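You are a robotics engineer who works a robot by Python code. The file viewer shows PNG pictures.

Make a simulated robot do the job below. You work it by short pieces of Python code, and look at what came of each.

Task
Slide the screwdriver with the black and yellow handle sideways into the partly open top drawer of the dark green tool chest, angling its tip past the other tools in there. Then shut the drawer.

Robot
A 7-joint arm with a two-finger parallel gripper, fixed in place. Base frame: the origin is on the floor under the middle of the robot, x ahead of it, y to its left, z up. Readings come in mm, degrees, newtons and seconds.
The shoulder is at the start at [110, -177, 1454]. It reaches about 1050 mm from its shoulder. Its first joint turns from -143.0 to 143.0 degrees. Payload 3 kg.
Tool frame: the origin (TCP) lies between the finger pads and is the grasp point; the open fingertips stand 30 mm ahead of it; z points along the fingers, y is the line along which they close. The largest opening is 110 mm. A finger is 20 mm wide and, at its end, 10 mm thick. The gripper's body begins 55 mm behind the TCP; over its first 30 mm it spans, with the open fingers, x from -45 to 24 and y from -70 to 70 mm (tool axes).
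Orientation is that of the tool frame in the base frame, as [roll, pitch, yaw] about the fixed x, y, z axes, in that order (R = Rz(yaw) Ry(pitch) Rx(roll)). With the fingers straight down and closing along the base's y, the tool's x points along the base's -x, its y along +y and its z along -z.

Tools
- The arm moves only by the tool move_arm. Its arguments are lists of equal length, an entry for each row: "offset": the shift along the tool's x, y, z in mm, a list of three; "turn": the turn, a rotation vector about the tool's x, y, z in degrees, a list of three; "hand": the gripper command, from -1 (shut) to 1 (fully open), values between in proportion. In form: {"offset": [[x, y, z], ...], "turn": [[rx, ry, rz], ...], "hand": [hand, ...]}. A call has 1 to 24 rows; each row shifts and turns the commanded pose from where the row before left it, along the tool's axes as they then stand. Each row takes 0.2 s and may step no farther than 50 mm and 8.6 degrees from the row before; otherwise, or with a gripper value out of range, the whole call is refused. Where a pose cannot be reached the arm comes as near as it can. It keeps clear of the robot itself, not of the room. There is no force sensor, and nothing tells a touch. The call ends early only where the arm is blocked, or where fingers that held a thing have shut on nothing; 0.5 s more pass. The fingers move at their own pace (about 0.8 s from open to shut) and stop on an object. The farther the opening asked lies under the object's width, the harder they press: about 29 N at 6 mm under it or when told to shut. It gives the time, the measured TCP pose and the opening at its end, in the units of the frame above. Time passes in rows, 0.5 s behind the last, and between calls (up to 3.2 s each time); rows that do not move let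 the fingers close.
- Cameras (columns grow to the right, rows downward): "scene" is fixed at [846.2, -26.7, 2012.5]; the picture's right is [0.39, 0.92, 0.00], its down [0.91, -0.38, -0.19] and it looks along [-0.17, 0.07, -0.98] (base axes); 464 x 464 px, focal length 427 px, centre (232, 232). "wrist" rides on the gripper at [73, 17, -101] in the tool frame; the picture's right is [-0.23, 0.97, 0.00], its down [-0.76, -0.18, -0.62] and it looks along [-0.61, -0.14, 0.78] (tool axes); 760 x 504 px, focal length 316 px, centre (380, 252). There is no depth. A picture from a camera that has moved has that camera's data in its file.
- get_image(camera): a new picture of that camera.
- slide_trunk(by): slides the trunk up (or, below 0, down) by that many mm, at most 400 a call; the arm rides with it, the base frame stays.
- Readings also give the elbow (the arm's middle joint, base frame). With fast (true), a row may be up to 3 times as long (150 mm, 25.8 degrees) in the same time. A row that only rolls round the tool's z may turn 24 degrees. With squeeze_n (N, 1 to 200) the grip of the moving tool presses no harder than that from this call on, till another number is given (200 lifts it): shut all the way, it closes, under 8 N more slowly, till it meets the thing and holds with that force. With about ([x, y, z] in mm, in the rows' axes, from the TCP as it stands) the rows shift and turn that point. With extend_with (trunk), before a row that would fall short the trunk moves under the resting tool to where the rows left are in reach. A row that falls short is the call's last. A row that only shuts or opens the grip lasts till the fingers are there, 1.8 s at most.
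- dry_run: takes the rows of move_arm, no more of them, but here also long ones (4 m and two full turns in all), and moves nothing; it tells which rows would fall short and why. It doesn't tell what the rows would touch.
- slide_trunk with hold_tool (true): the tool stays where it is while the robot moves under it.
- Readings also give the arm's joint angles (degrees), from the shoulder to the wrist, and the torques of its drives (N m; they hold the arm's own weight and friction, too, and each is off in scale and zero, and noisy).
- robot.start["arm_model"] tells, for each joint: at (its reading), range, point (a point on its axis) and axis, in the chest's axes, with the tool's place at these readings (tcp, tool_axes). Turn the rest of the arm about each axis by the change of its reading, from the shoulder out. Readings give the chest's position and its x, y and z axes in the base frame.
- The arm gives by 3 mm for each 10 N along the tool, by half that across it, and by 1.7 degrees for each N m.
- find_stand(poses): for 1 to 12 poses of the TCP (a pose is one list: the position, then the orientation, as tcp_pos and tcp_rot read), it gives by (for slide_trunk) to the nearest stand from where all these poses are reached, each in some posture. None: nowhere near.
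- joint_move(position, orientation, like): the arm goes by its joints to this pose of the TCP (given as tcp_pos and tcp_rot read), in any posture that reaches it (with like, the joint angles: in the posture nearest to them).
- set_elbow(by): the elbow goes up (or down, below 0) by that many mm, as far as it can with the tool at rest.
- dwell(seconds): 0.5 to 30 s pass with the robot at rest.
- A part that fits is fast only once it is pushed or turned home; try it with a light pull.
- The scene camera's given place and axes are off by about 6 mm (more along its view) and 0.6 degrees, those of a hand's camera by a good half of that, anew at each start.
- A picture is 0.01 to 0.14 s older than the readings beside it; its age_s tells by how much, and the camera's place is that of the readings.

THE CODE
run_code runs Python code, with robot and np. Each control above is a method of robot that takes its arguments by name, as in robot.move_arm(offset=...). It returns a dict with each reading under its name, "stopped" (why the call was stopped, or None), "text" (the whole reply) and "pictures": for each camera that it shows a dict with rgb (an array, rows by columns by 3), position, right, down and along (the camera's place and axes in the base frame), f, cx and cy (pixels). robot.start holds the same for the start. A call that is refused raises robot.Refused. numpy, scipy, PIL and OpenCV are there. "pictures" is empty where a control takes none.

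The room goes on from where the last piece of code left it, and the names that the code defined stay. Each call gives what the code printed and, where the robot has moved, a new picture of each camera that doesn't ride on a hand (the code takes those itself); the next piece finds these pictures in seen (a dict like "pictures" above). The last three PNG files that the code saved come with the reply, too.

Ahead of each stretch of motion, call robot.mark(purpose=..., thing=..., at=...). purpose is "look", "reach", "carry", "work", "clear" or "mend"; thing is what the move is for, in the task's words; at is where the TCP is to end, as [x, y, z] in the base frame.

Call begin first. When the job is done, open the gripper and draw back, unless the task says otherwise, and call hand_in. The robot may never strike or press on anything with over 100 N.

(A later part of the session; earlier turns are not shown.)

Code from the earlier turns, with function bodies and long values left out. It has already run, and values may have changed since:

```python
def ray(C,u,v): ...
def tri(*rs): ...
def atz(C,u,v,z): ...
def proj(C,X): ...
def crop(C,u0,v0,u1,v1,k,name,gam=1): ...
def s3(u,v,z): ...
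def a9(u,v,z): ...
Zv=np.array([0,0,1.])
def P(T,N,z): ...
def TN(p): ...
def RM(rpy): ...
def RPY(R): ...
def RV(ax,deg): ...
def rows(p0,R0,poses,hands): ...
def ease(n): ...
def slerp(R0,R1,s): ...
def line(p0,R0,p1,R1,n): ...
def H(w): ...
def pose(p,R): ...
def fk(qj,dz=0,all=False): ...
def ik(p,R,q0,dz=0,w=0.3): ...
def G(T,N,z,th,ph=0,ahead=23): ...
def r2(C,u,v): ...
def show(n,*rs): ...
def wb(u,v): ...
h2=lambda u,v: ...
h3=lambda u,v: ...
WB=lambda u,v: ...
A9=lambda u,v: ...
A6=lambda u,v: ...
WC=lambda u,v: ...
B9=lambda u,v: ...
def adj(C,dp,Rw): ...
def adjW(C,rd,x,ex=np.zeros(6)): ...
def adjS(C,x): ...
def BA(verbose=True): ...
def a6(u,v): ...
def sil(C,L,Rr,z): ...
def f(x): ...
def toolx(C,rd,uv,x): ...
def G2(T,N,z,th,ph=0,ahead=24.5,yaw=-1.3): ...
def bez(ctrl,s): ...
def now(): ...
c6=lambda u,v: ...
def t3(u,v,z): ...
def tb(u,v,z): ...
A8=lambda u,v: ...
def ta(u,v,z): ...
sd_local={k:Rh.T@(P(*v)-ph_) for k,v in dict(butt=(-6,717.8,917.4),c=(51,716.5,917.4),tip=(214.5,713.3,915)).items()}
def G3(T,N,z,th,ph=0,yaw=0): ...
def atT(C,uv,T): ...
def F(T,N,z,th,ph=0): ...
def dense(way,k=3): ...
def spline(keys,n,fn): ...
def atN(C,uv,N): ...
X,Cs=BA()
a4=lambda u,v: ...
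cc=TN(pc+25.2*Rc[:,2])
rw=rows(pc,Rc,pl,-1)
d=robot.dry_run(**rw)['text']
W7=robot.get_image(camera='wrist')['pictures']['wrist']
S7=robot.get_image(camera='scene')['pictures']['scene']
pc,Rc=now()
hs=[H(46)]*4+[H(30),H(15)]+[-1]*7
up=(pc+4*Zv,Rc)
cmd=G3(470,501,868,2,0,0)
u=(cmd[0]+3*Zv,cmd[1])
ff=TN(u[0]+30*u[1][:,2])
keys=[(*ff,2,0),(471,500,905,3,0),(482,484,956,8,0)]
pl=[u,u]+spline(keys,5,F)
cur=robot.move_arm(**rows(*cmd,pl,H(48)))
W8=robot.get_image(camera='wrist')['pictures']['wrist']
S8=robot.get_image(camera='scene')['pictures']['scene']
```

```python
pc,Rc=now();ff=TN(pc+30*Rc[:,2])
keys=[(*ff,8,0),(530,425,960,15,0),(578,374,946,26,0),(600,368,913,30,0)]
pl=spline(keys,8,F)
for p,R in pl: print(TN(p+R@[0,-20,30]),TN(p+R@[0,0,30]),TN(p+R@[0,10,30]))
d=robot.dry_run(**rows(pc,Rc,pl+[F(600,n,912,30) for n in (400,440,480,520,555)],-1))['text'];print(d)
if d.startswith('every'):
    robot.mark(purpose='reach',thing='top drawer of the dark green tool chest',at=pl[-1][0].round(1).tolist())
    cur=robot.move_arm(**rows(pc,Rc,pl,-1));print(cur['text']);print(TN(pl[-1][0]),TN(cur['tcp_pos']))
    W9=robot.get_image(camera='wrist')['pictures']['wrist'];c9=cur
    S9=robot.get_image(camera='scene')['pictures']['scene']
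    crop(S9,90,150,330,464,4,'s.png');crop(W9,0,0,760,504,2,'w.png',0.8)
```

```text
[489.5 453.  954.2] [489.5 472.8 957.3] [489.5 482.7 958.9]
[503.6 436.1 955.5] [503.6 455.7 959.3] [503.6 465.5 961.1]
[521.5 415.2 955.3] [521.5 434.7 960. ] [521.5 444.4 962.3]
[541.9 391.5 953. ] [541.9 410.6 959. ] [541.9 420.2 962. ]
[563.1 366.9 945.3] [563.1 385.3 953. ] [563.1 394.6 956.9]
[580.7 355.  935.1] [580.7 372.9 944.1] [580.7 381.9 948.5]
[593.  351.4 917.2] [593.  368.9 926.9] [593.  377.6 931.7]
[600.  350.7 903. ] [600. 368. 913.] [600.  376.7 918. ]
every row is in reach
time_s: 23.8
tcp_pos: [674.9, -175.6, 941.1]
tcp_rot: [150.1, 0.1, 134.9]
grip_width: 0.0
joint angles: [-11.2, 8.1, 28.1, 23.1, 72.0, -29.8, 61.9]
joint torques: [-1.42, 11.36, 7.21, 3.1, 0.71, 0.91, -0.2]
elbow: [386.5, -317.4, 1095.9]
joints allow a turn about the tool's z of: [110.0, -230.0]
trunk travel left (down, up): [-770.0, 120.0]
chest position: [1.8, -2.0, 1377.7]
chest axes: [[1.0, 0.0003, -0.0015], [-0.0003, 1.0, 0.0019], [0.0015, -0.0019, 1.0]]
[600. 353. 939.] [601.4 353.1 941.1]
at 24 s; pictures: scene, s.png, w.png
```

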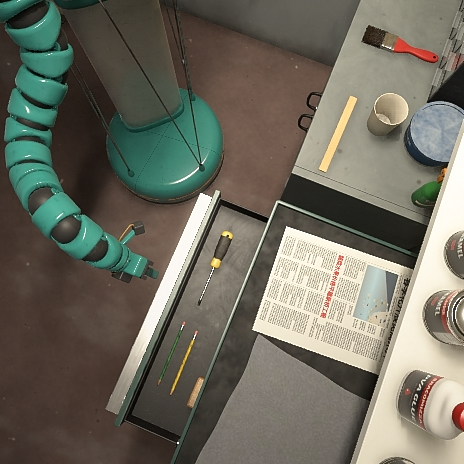

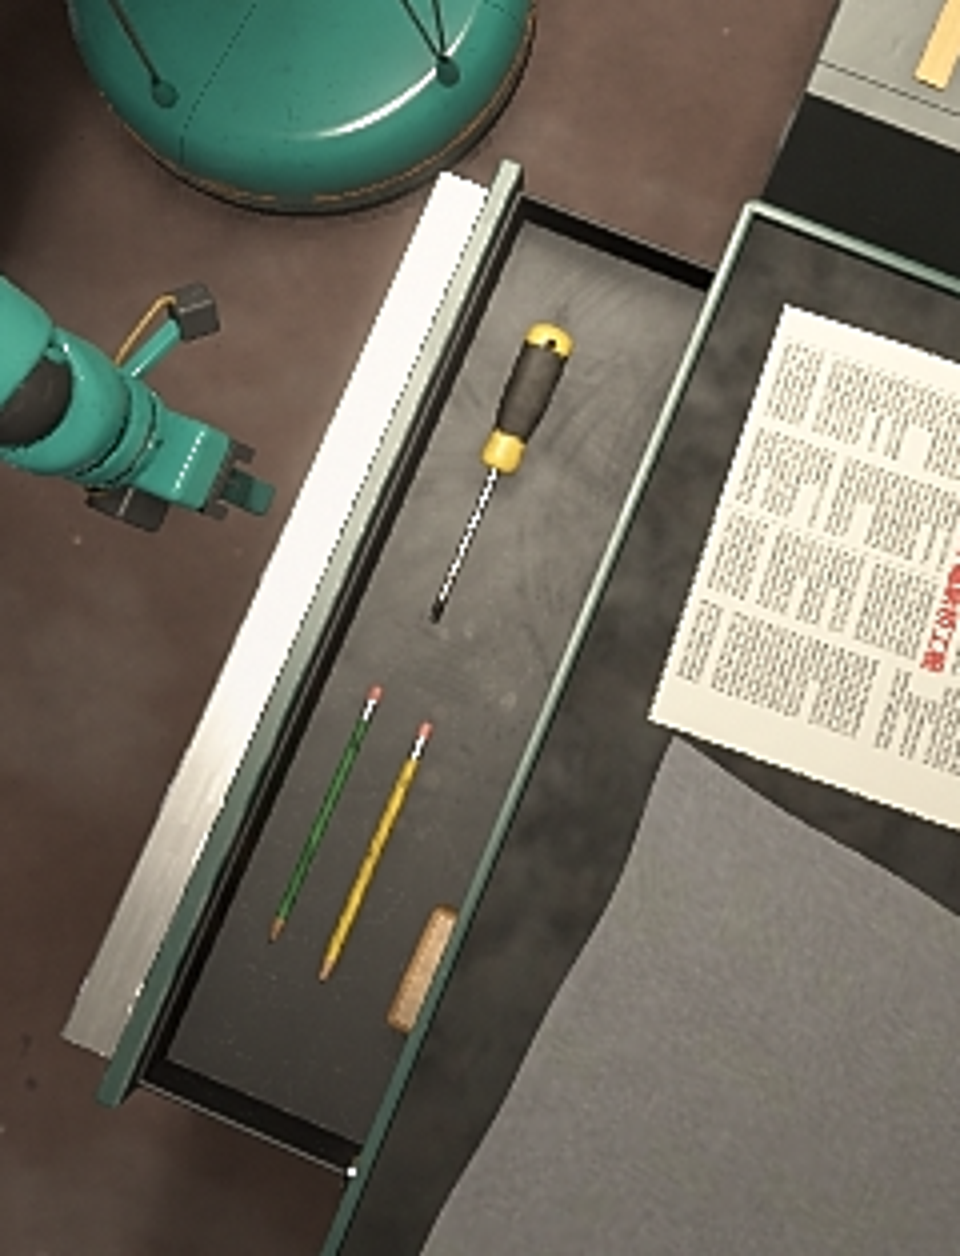

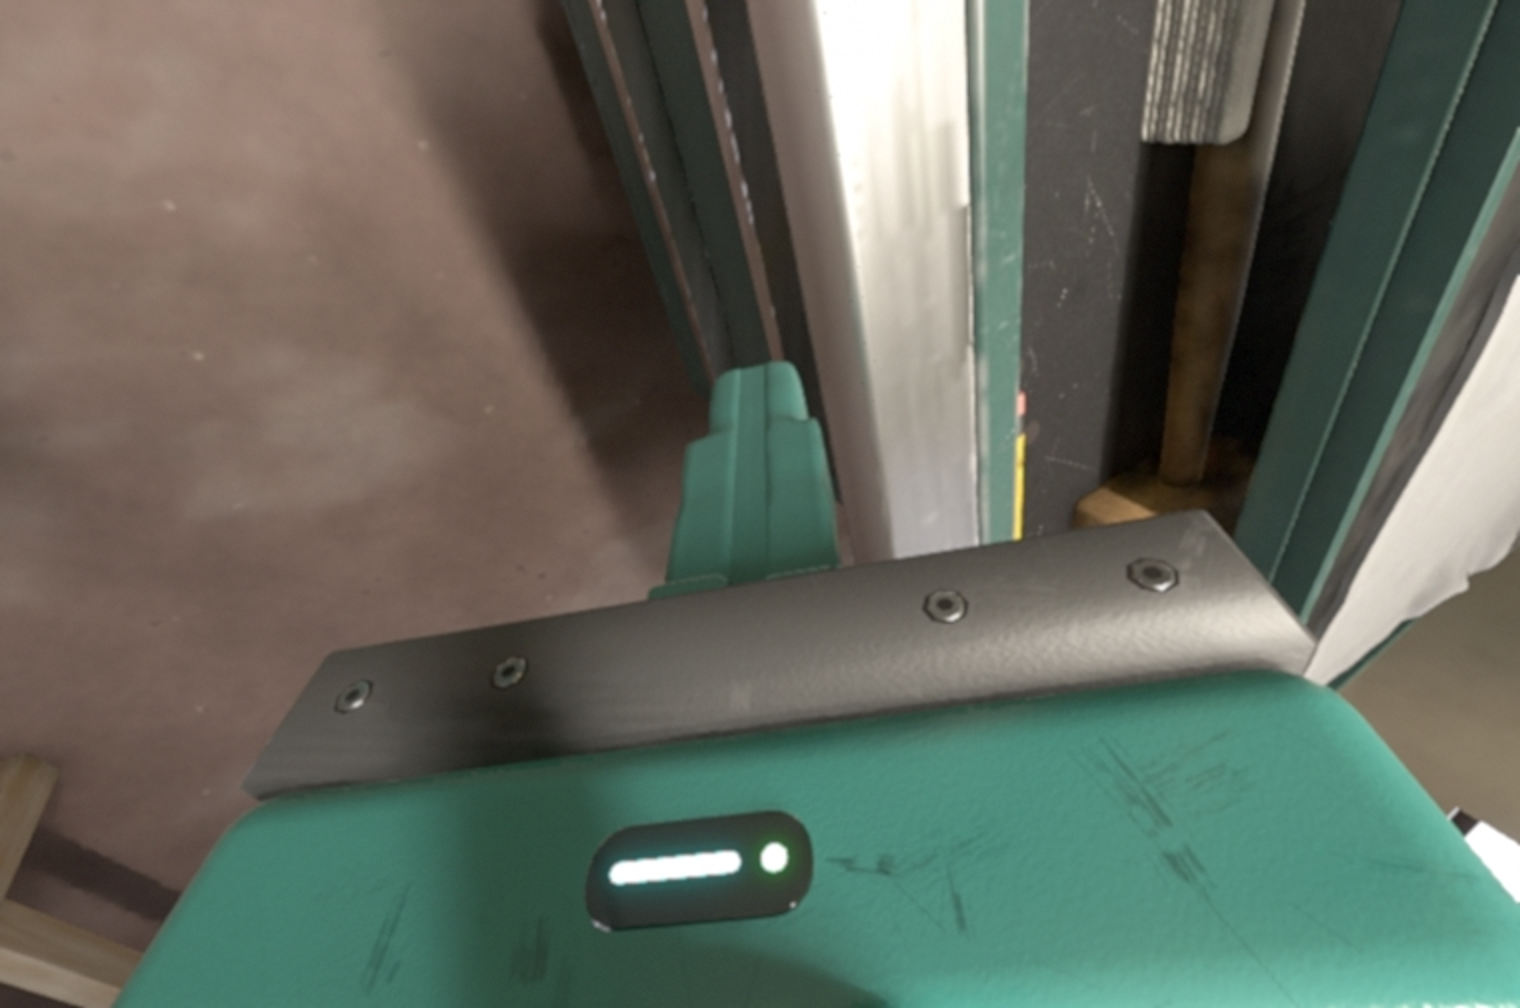

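```python
C=adjW(W9,c9,X)
lo=atN(C,h2(805,340),393.5);hi=atN(C,h2(865,340),393.5);print(lo,hi)
zc=(lo[2]+hi[2])/2
assert 910<zc<926
pc,Rc=now()
Ns=[375,382,388,395,404,416,430,445,460,475,490,503,515,525,533,539,543,546.5,549]
pl=[F(601,n,zc-5.5,30) for n in Ns]
rw=rows(pc,Rc,pl,-1)
d=robot.dry_run(**rw)['text'];print(d)
if d.startswith('every'):
    robot.mark(purpose='work',thing='top drawer of the dark green tool chest',at=pl[-1][0].round(1).tolist())
    cur=robot.move_arm(**rw);print(cur['text']);print(TN(pl[-1][0]),TN(cur['tcp_pos']))
    W10=robot.get_image(camera='wrist')['pictures']['wrist'];c10=cur
    S10=robot.get_image(camera='scene')['pictures']['scene']
    crop(S10,90,150,330,464,4,'s.png');crop(W10,0,0,760,504,2,'w.png',0.8)
```

```text
[600.5 393.5 896.7] [592.2 393.5 926. ]
every row is in reach
time_s: 27.9
tcp_pos: [797.9, -51.9, 929.7]
tcp_rot: [150.5, -0.3, 134.9]
grip_width: 0.0
joint angles: [-32.1, 17.3, 21.1, 10.8, 45.0, -26.7, 47.7]
joint torques: [-3.99, 31.4, 0.52, 17.32, 2.19, 8.44, -0.08]
elbow: [495.4, -156.0, 1128.2]
joints allow a turn about the tool's z of: [160.0, -220.0]
trunk travel left (down, up): [-770.0, 120.0]
chest position: [0.9, -3.0, 1377.8]
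chest axes: [[1.0, -0.0006, -0.0007], [0.0006, 1.0, 0.0017], [0.0007, -0.0017, 1.0]]
[601.  534.  931.8] [600.9 527.5 929.7]
at 28 s; pictures: scene, s.png, w.png
```

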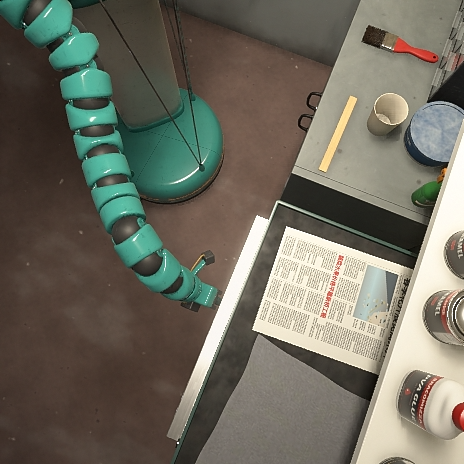

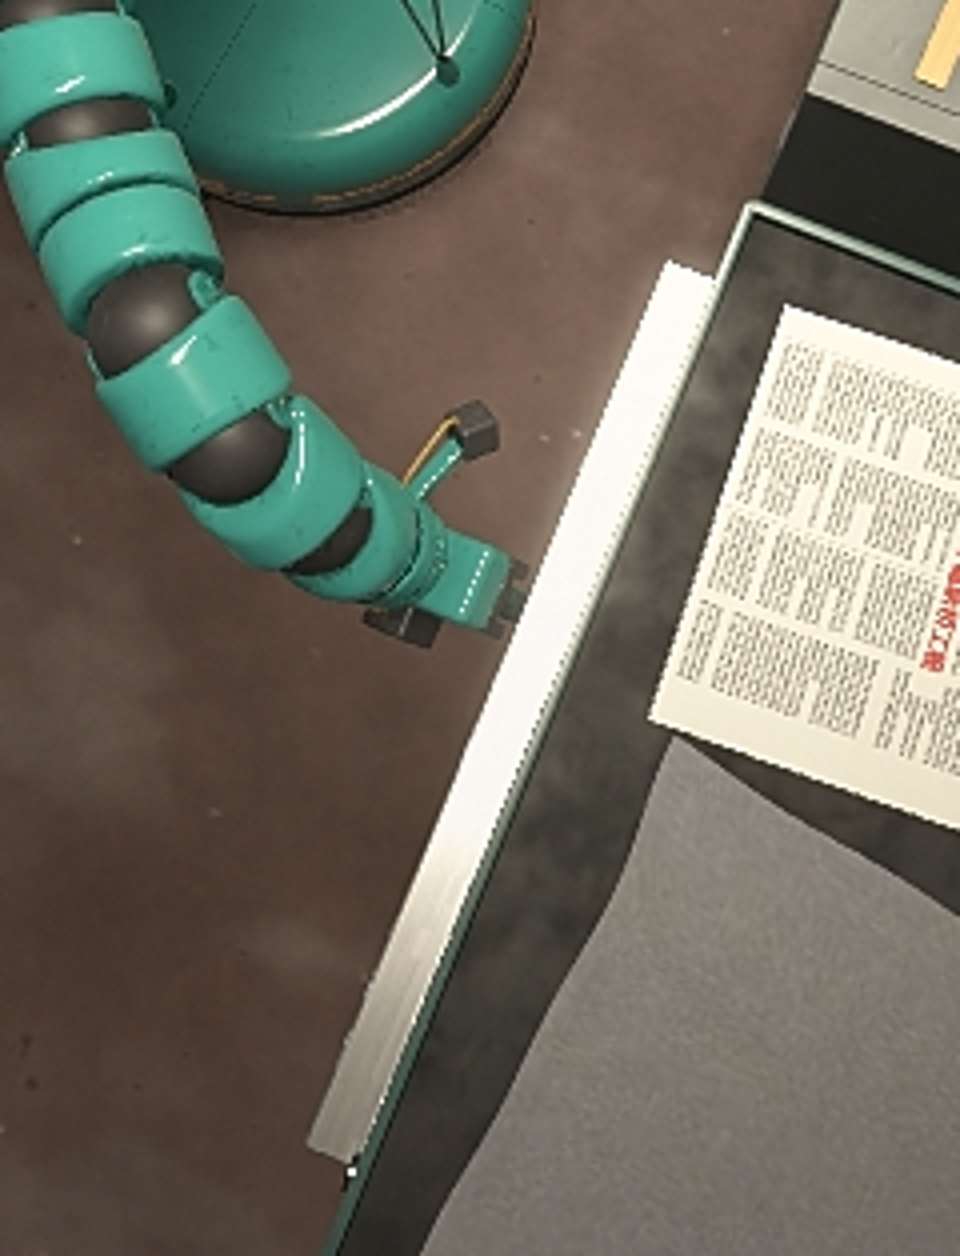

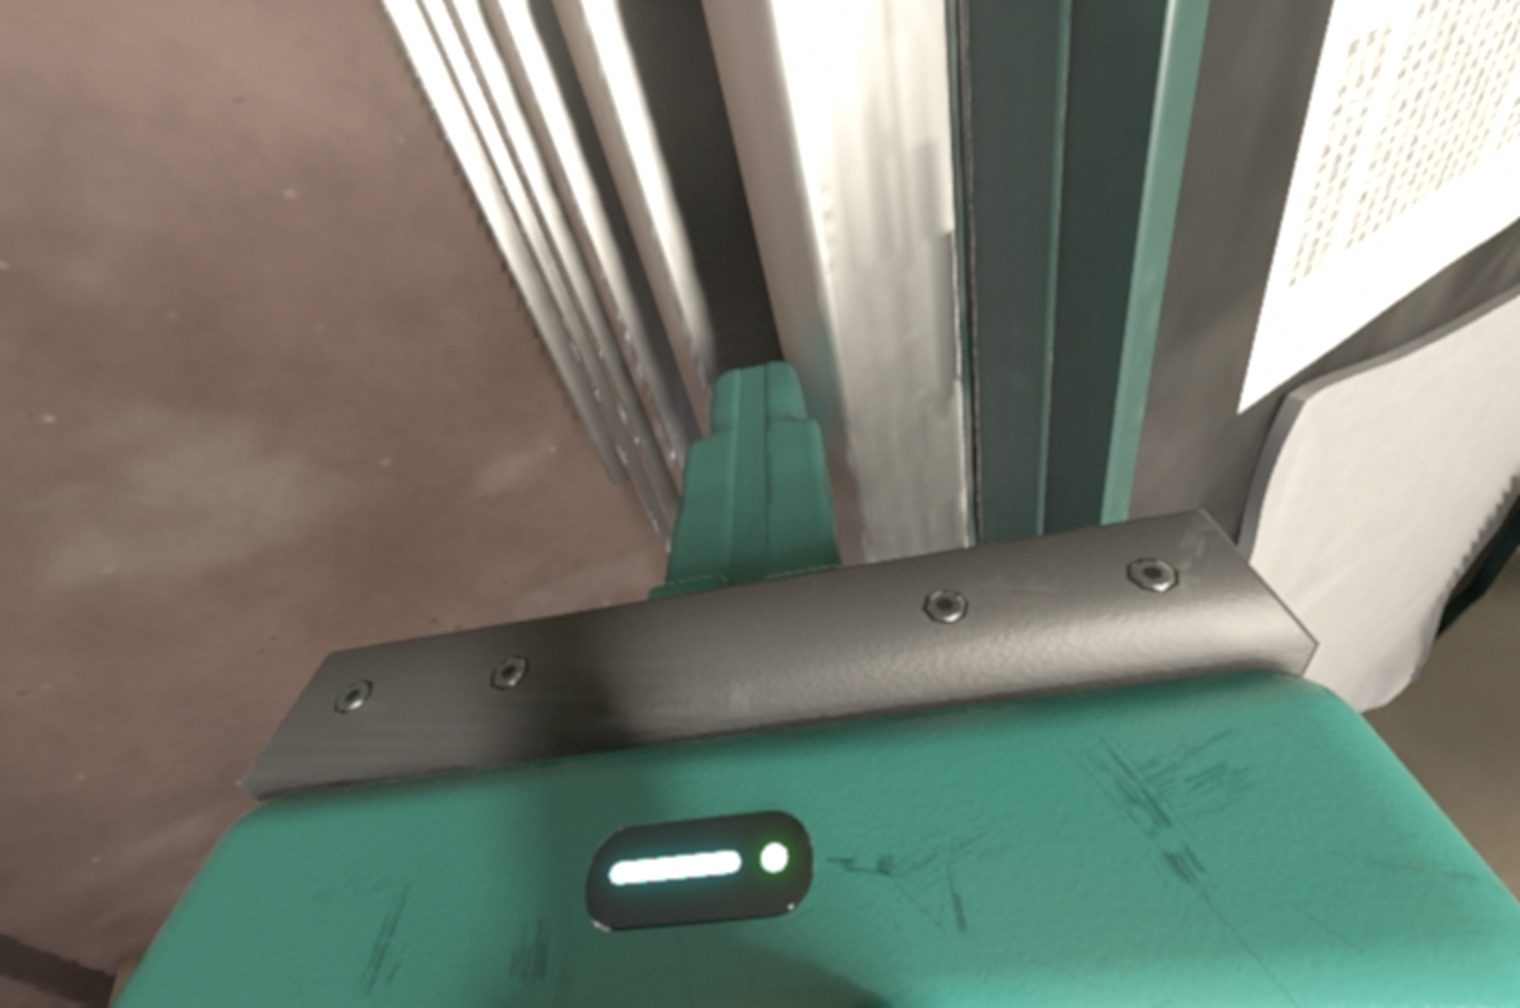

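```python
from scipy.ndimage import map_coordinates
def prof(C,img,T0,T1,z,Ns):
    out=[]
    for n in Ns:
        uv=np.array([proj(C,P(t,n,z)) for t in np.linspace(T0,T1,60)])
        out.append(map_coordinates(img.mean(2),[uv[:,1]-.5,uv[:,0]-.5],order=1).mean())
    return np.array(out)
def edge(img,n0):
    Ns=np.arange(n0-12,n0+12,.1);pr=prof(Cs['S'],img,380,520,929.5,Ns);return Ns[np.argmax(pr>(pr[0]+pr[-1])/2)]
print(edge(S9['rgb'],393),edge(S10['rgb'],552))
C=adjW(W10,c10,X);C9=adjW(W9,c9,X)
print('handle top edges',[TN(atz(C,*h2(*uv),929)) for uv in [(790,100),(949,100),(960,100)]],[TN(atz(C9,*h2(*uv),929)) for uv in [(829,100),(968,100),(984,100),(1026,100)]])
print('face',[atN(C,h2(*uv),585.5) for uv in [(949,100),(960,100),(970,100),(1065,100),(1160,100)]])
crop(W10,430,0,550,120,10,'a.png',0.6);crop(W9,430,0,550,120,10,'b.png',0.6);crop(S10,235,190,300,255,16,'c.png',0.6)
```

```text
392.9000000000027 552.1000000000028
handle top edges [array([538.3, 550.5, 929. ]), array([546.8, 584.1, 929. ]), array([547.4, 586.8, 929. ])] [array([541.8, 390.7, 929. ]), array([550.3, 424.5, 929. ]), array([551.5, 428.9, 929. ]), array([554.7, 441.1, 929. ])]
face [array([547.1, 585.5, 927.5]), array([547.2, 585.5, 930.4]), array([547.3, 585.5, 932.9]), array([547.8, 585.5, 953.7]), array([548.2, 585.5, 969.6])]
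at 28 s; pictures: a.png, b.png, c.png
```

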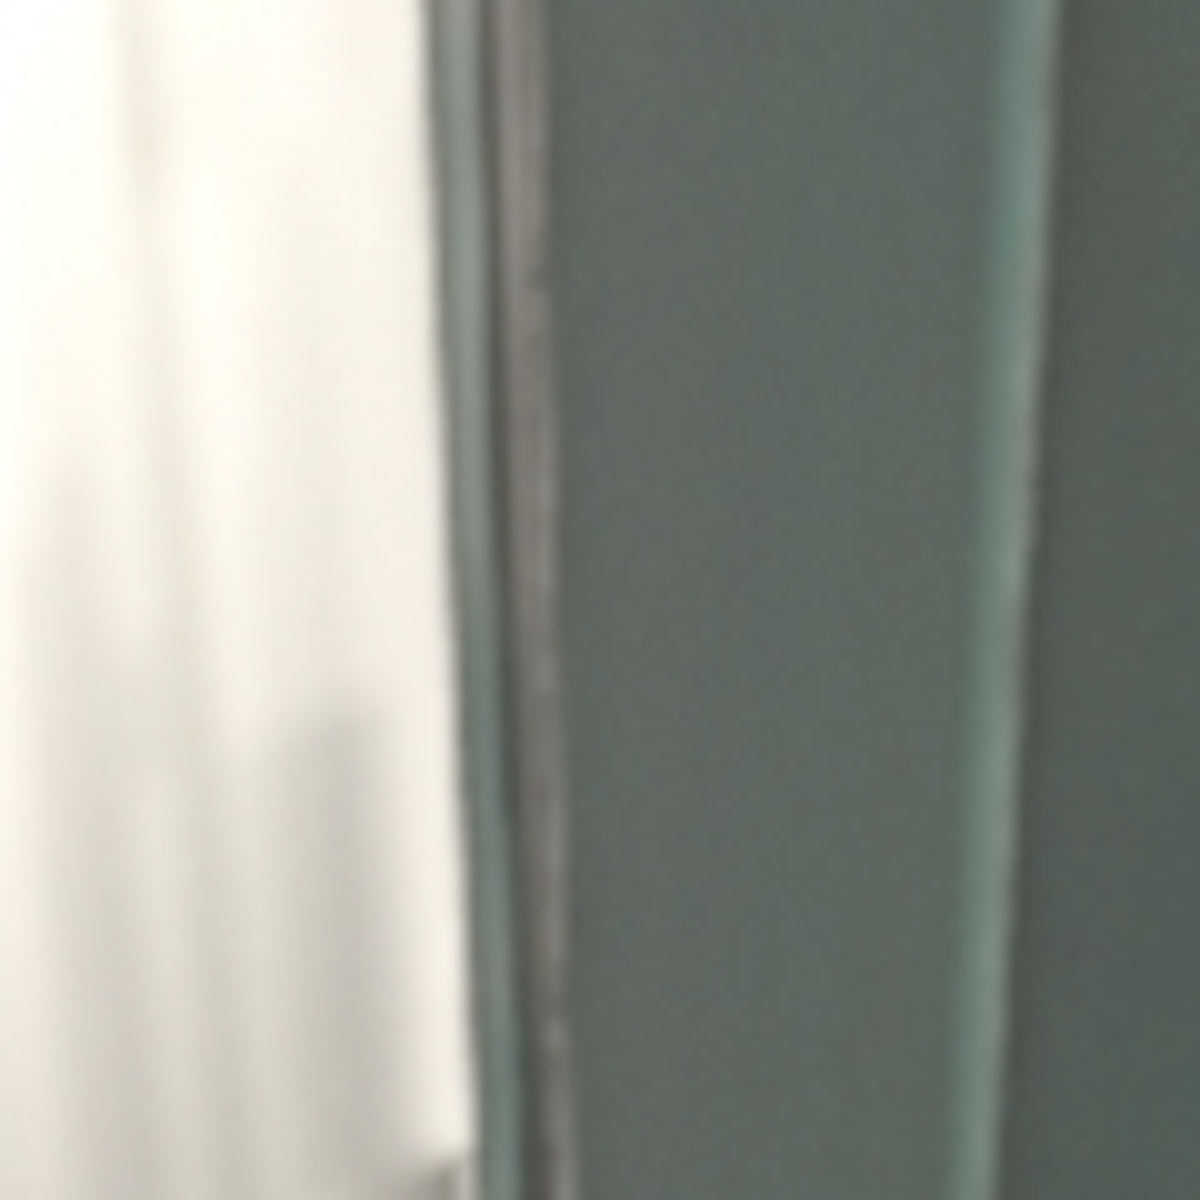

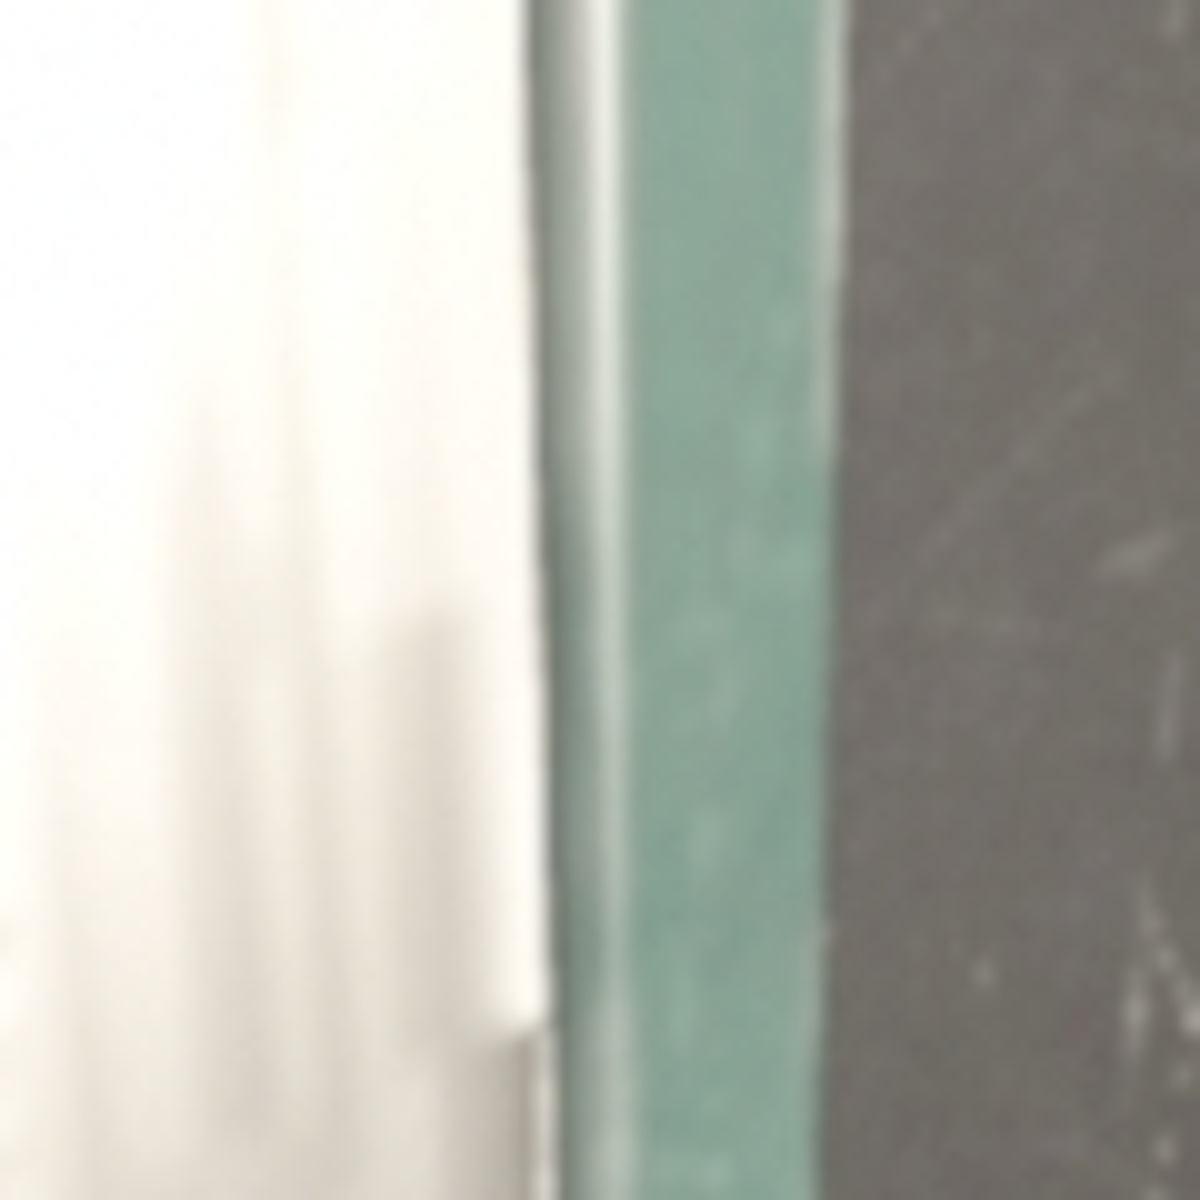

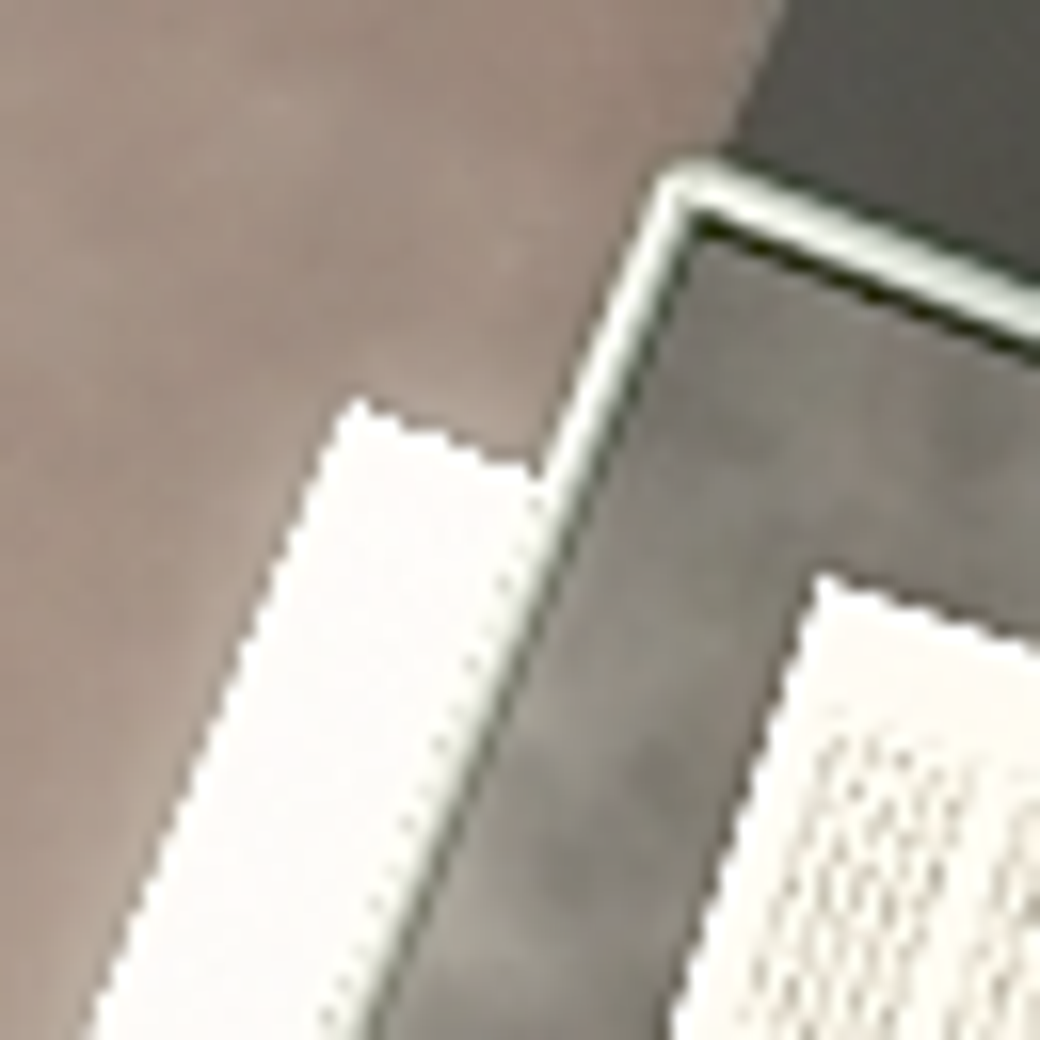

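```python
cmd=pl[-1]
e=F(601,425,950,28)
pl2=line(*cmd,*e,7)
rw=rows(*cmd,pl2,[-1,-1,-1,-0.4,0.2,0.7,1])
d=robot.dry_run(**rw)['text'];print(d)
if d.startswith('every'):
    robot.mark(purpose='clear',thing='top drawer of the dark green tool chest',at=e[0].round(1).tolist())
    cur=robot.move_arm(**rw);print(cur['text']);print(TN(cur['tcp_pos']))
    W11=robot.get_image(camera='wrist')['pictures']['wrist']
    S11=robot.get_image(camera='scene')['pictures']['scene']
    print('pull edge',edge(S11['rgb'],552))
    crop(S11,0,0,464,464,3,'s.png');crop(W11,0,0,760,504,2,'w.png',0.8)
```

```text
every row is in reach
time_s: 29.8
tcp_pos: [715.6, -132.4, 974.9]
tcp_rot: [151.8, -0.3, 135.0]
grip_width: 109.7
joint angles: [-20.6, 11.1, 28.3, 20.6, 67.4, -31.5, 62.6]
joint torques: [-0.82, 16.38, 4.68, 3.81, 0.67, 0.34, -0.1]
elbow: [430.9, -270.9, 1126.8]
joints allow a turn about the tool's z of: [110.0, -230.0]
trunk travel left (down, up): [-770.0, 120.0]
chest position: [2.1, -1.7, 1378.0]
chest axes: [[1.0, -0.0002, -0.0018], [0.0002, 1.0, 0.0014], [0.0018, -0.0014, 1.0]]
[599.6 412.4 974.9]
pull edge 552.1000000000028
at 30 s; pictures: scene, s.png, w.png
```

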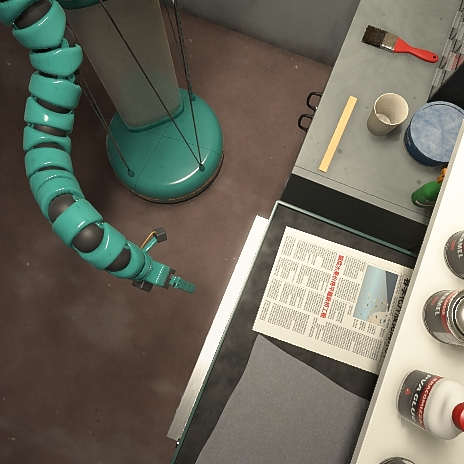

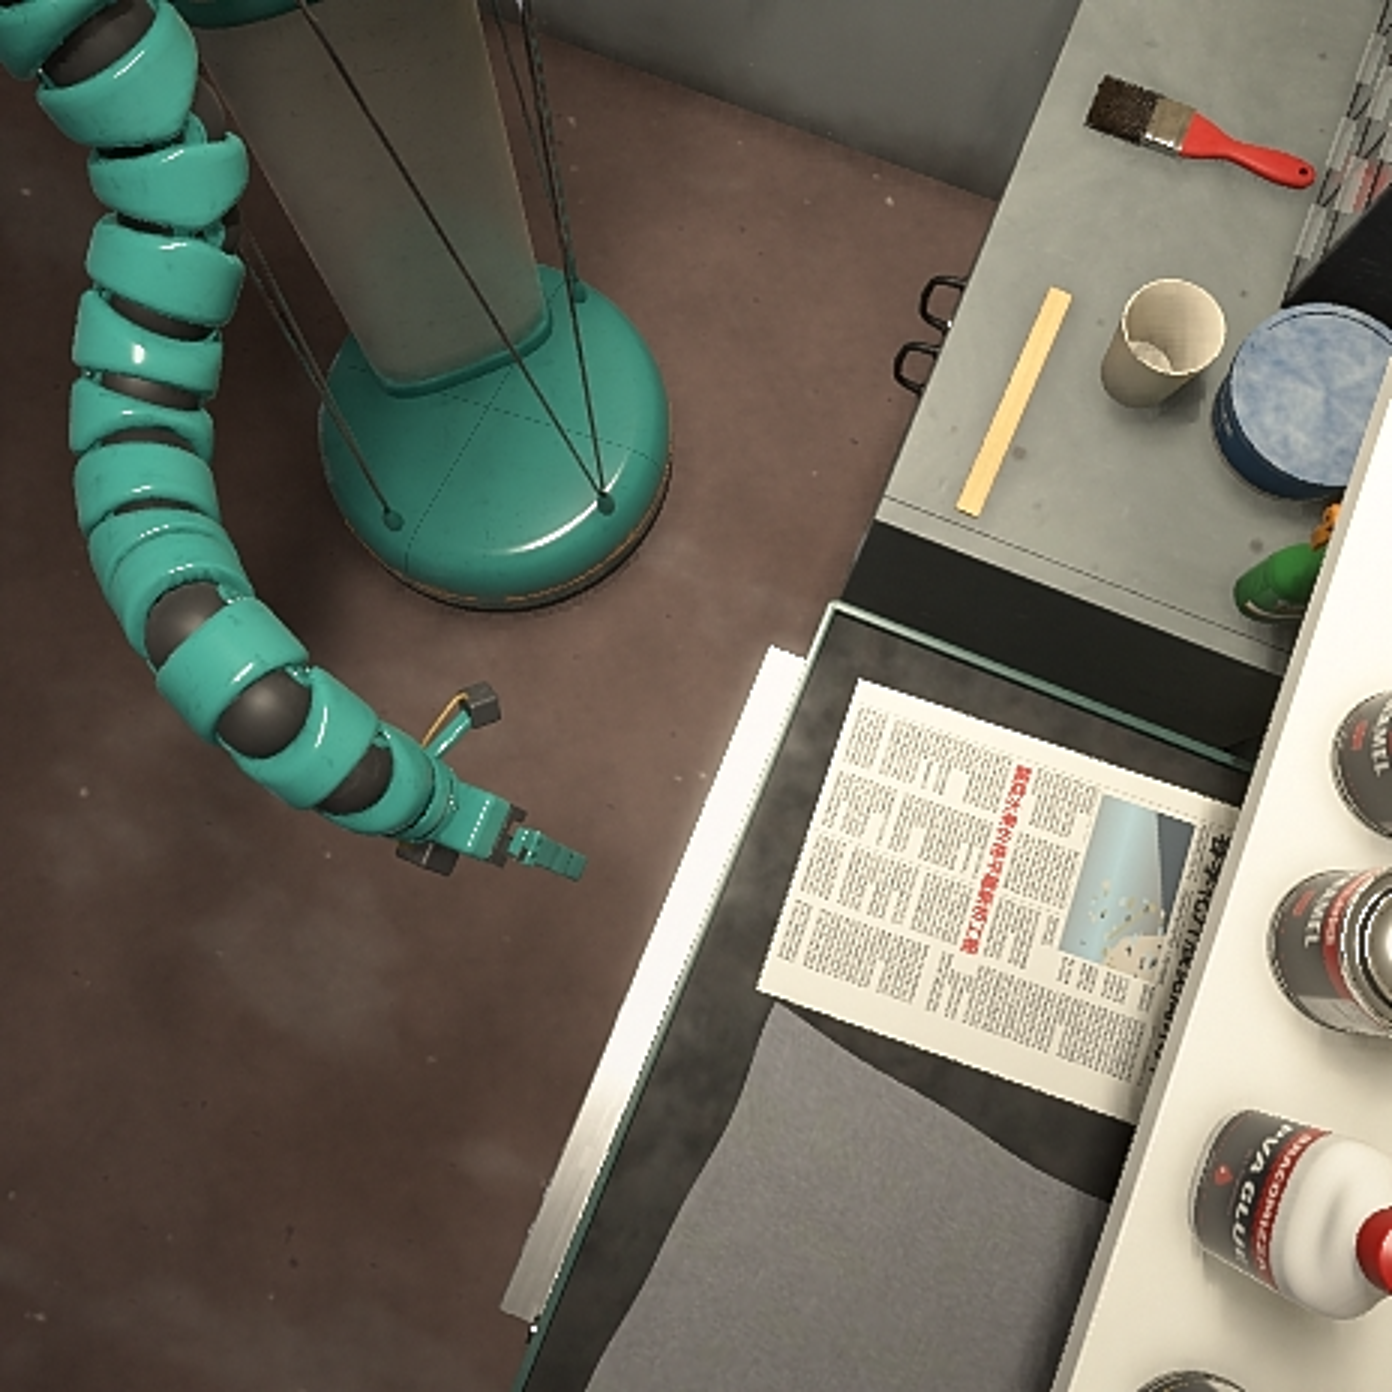

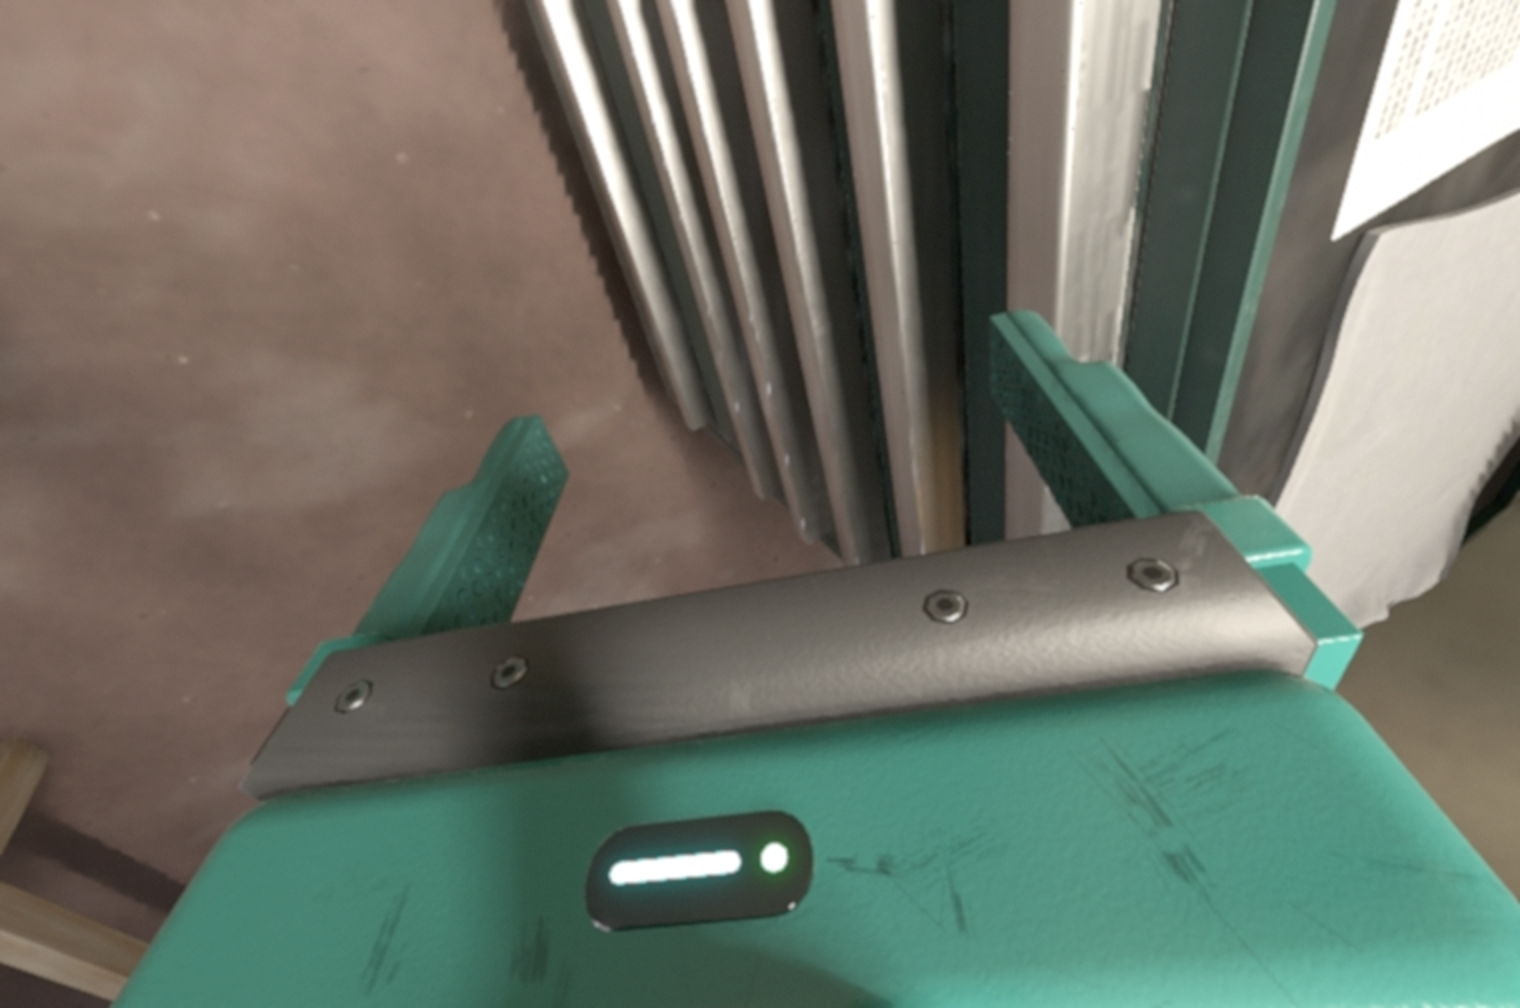

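Request:
hand_in()

```text
Handed in.
```

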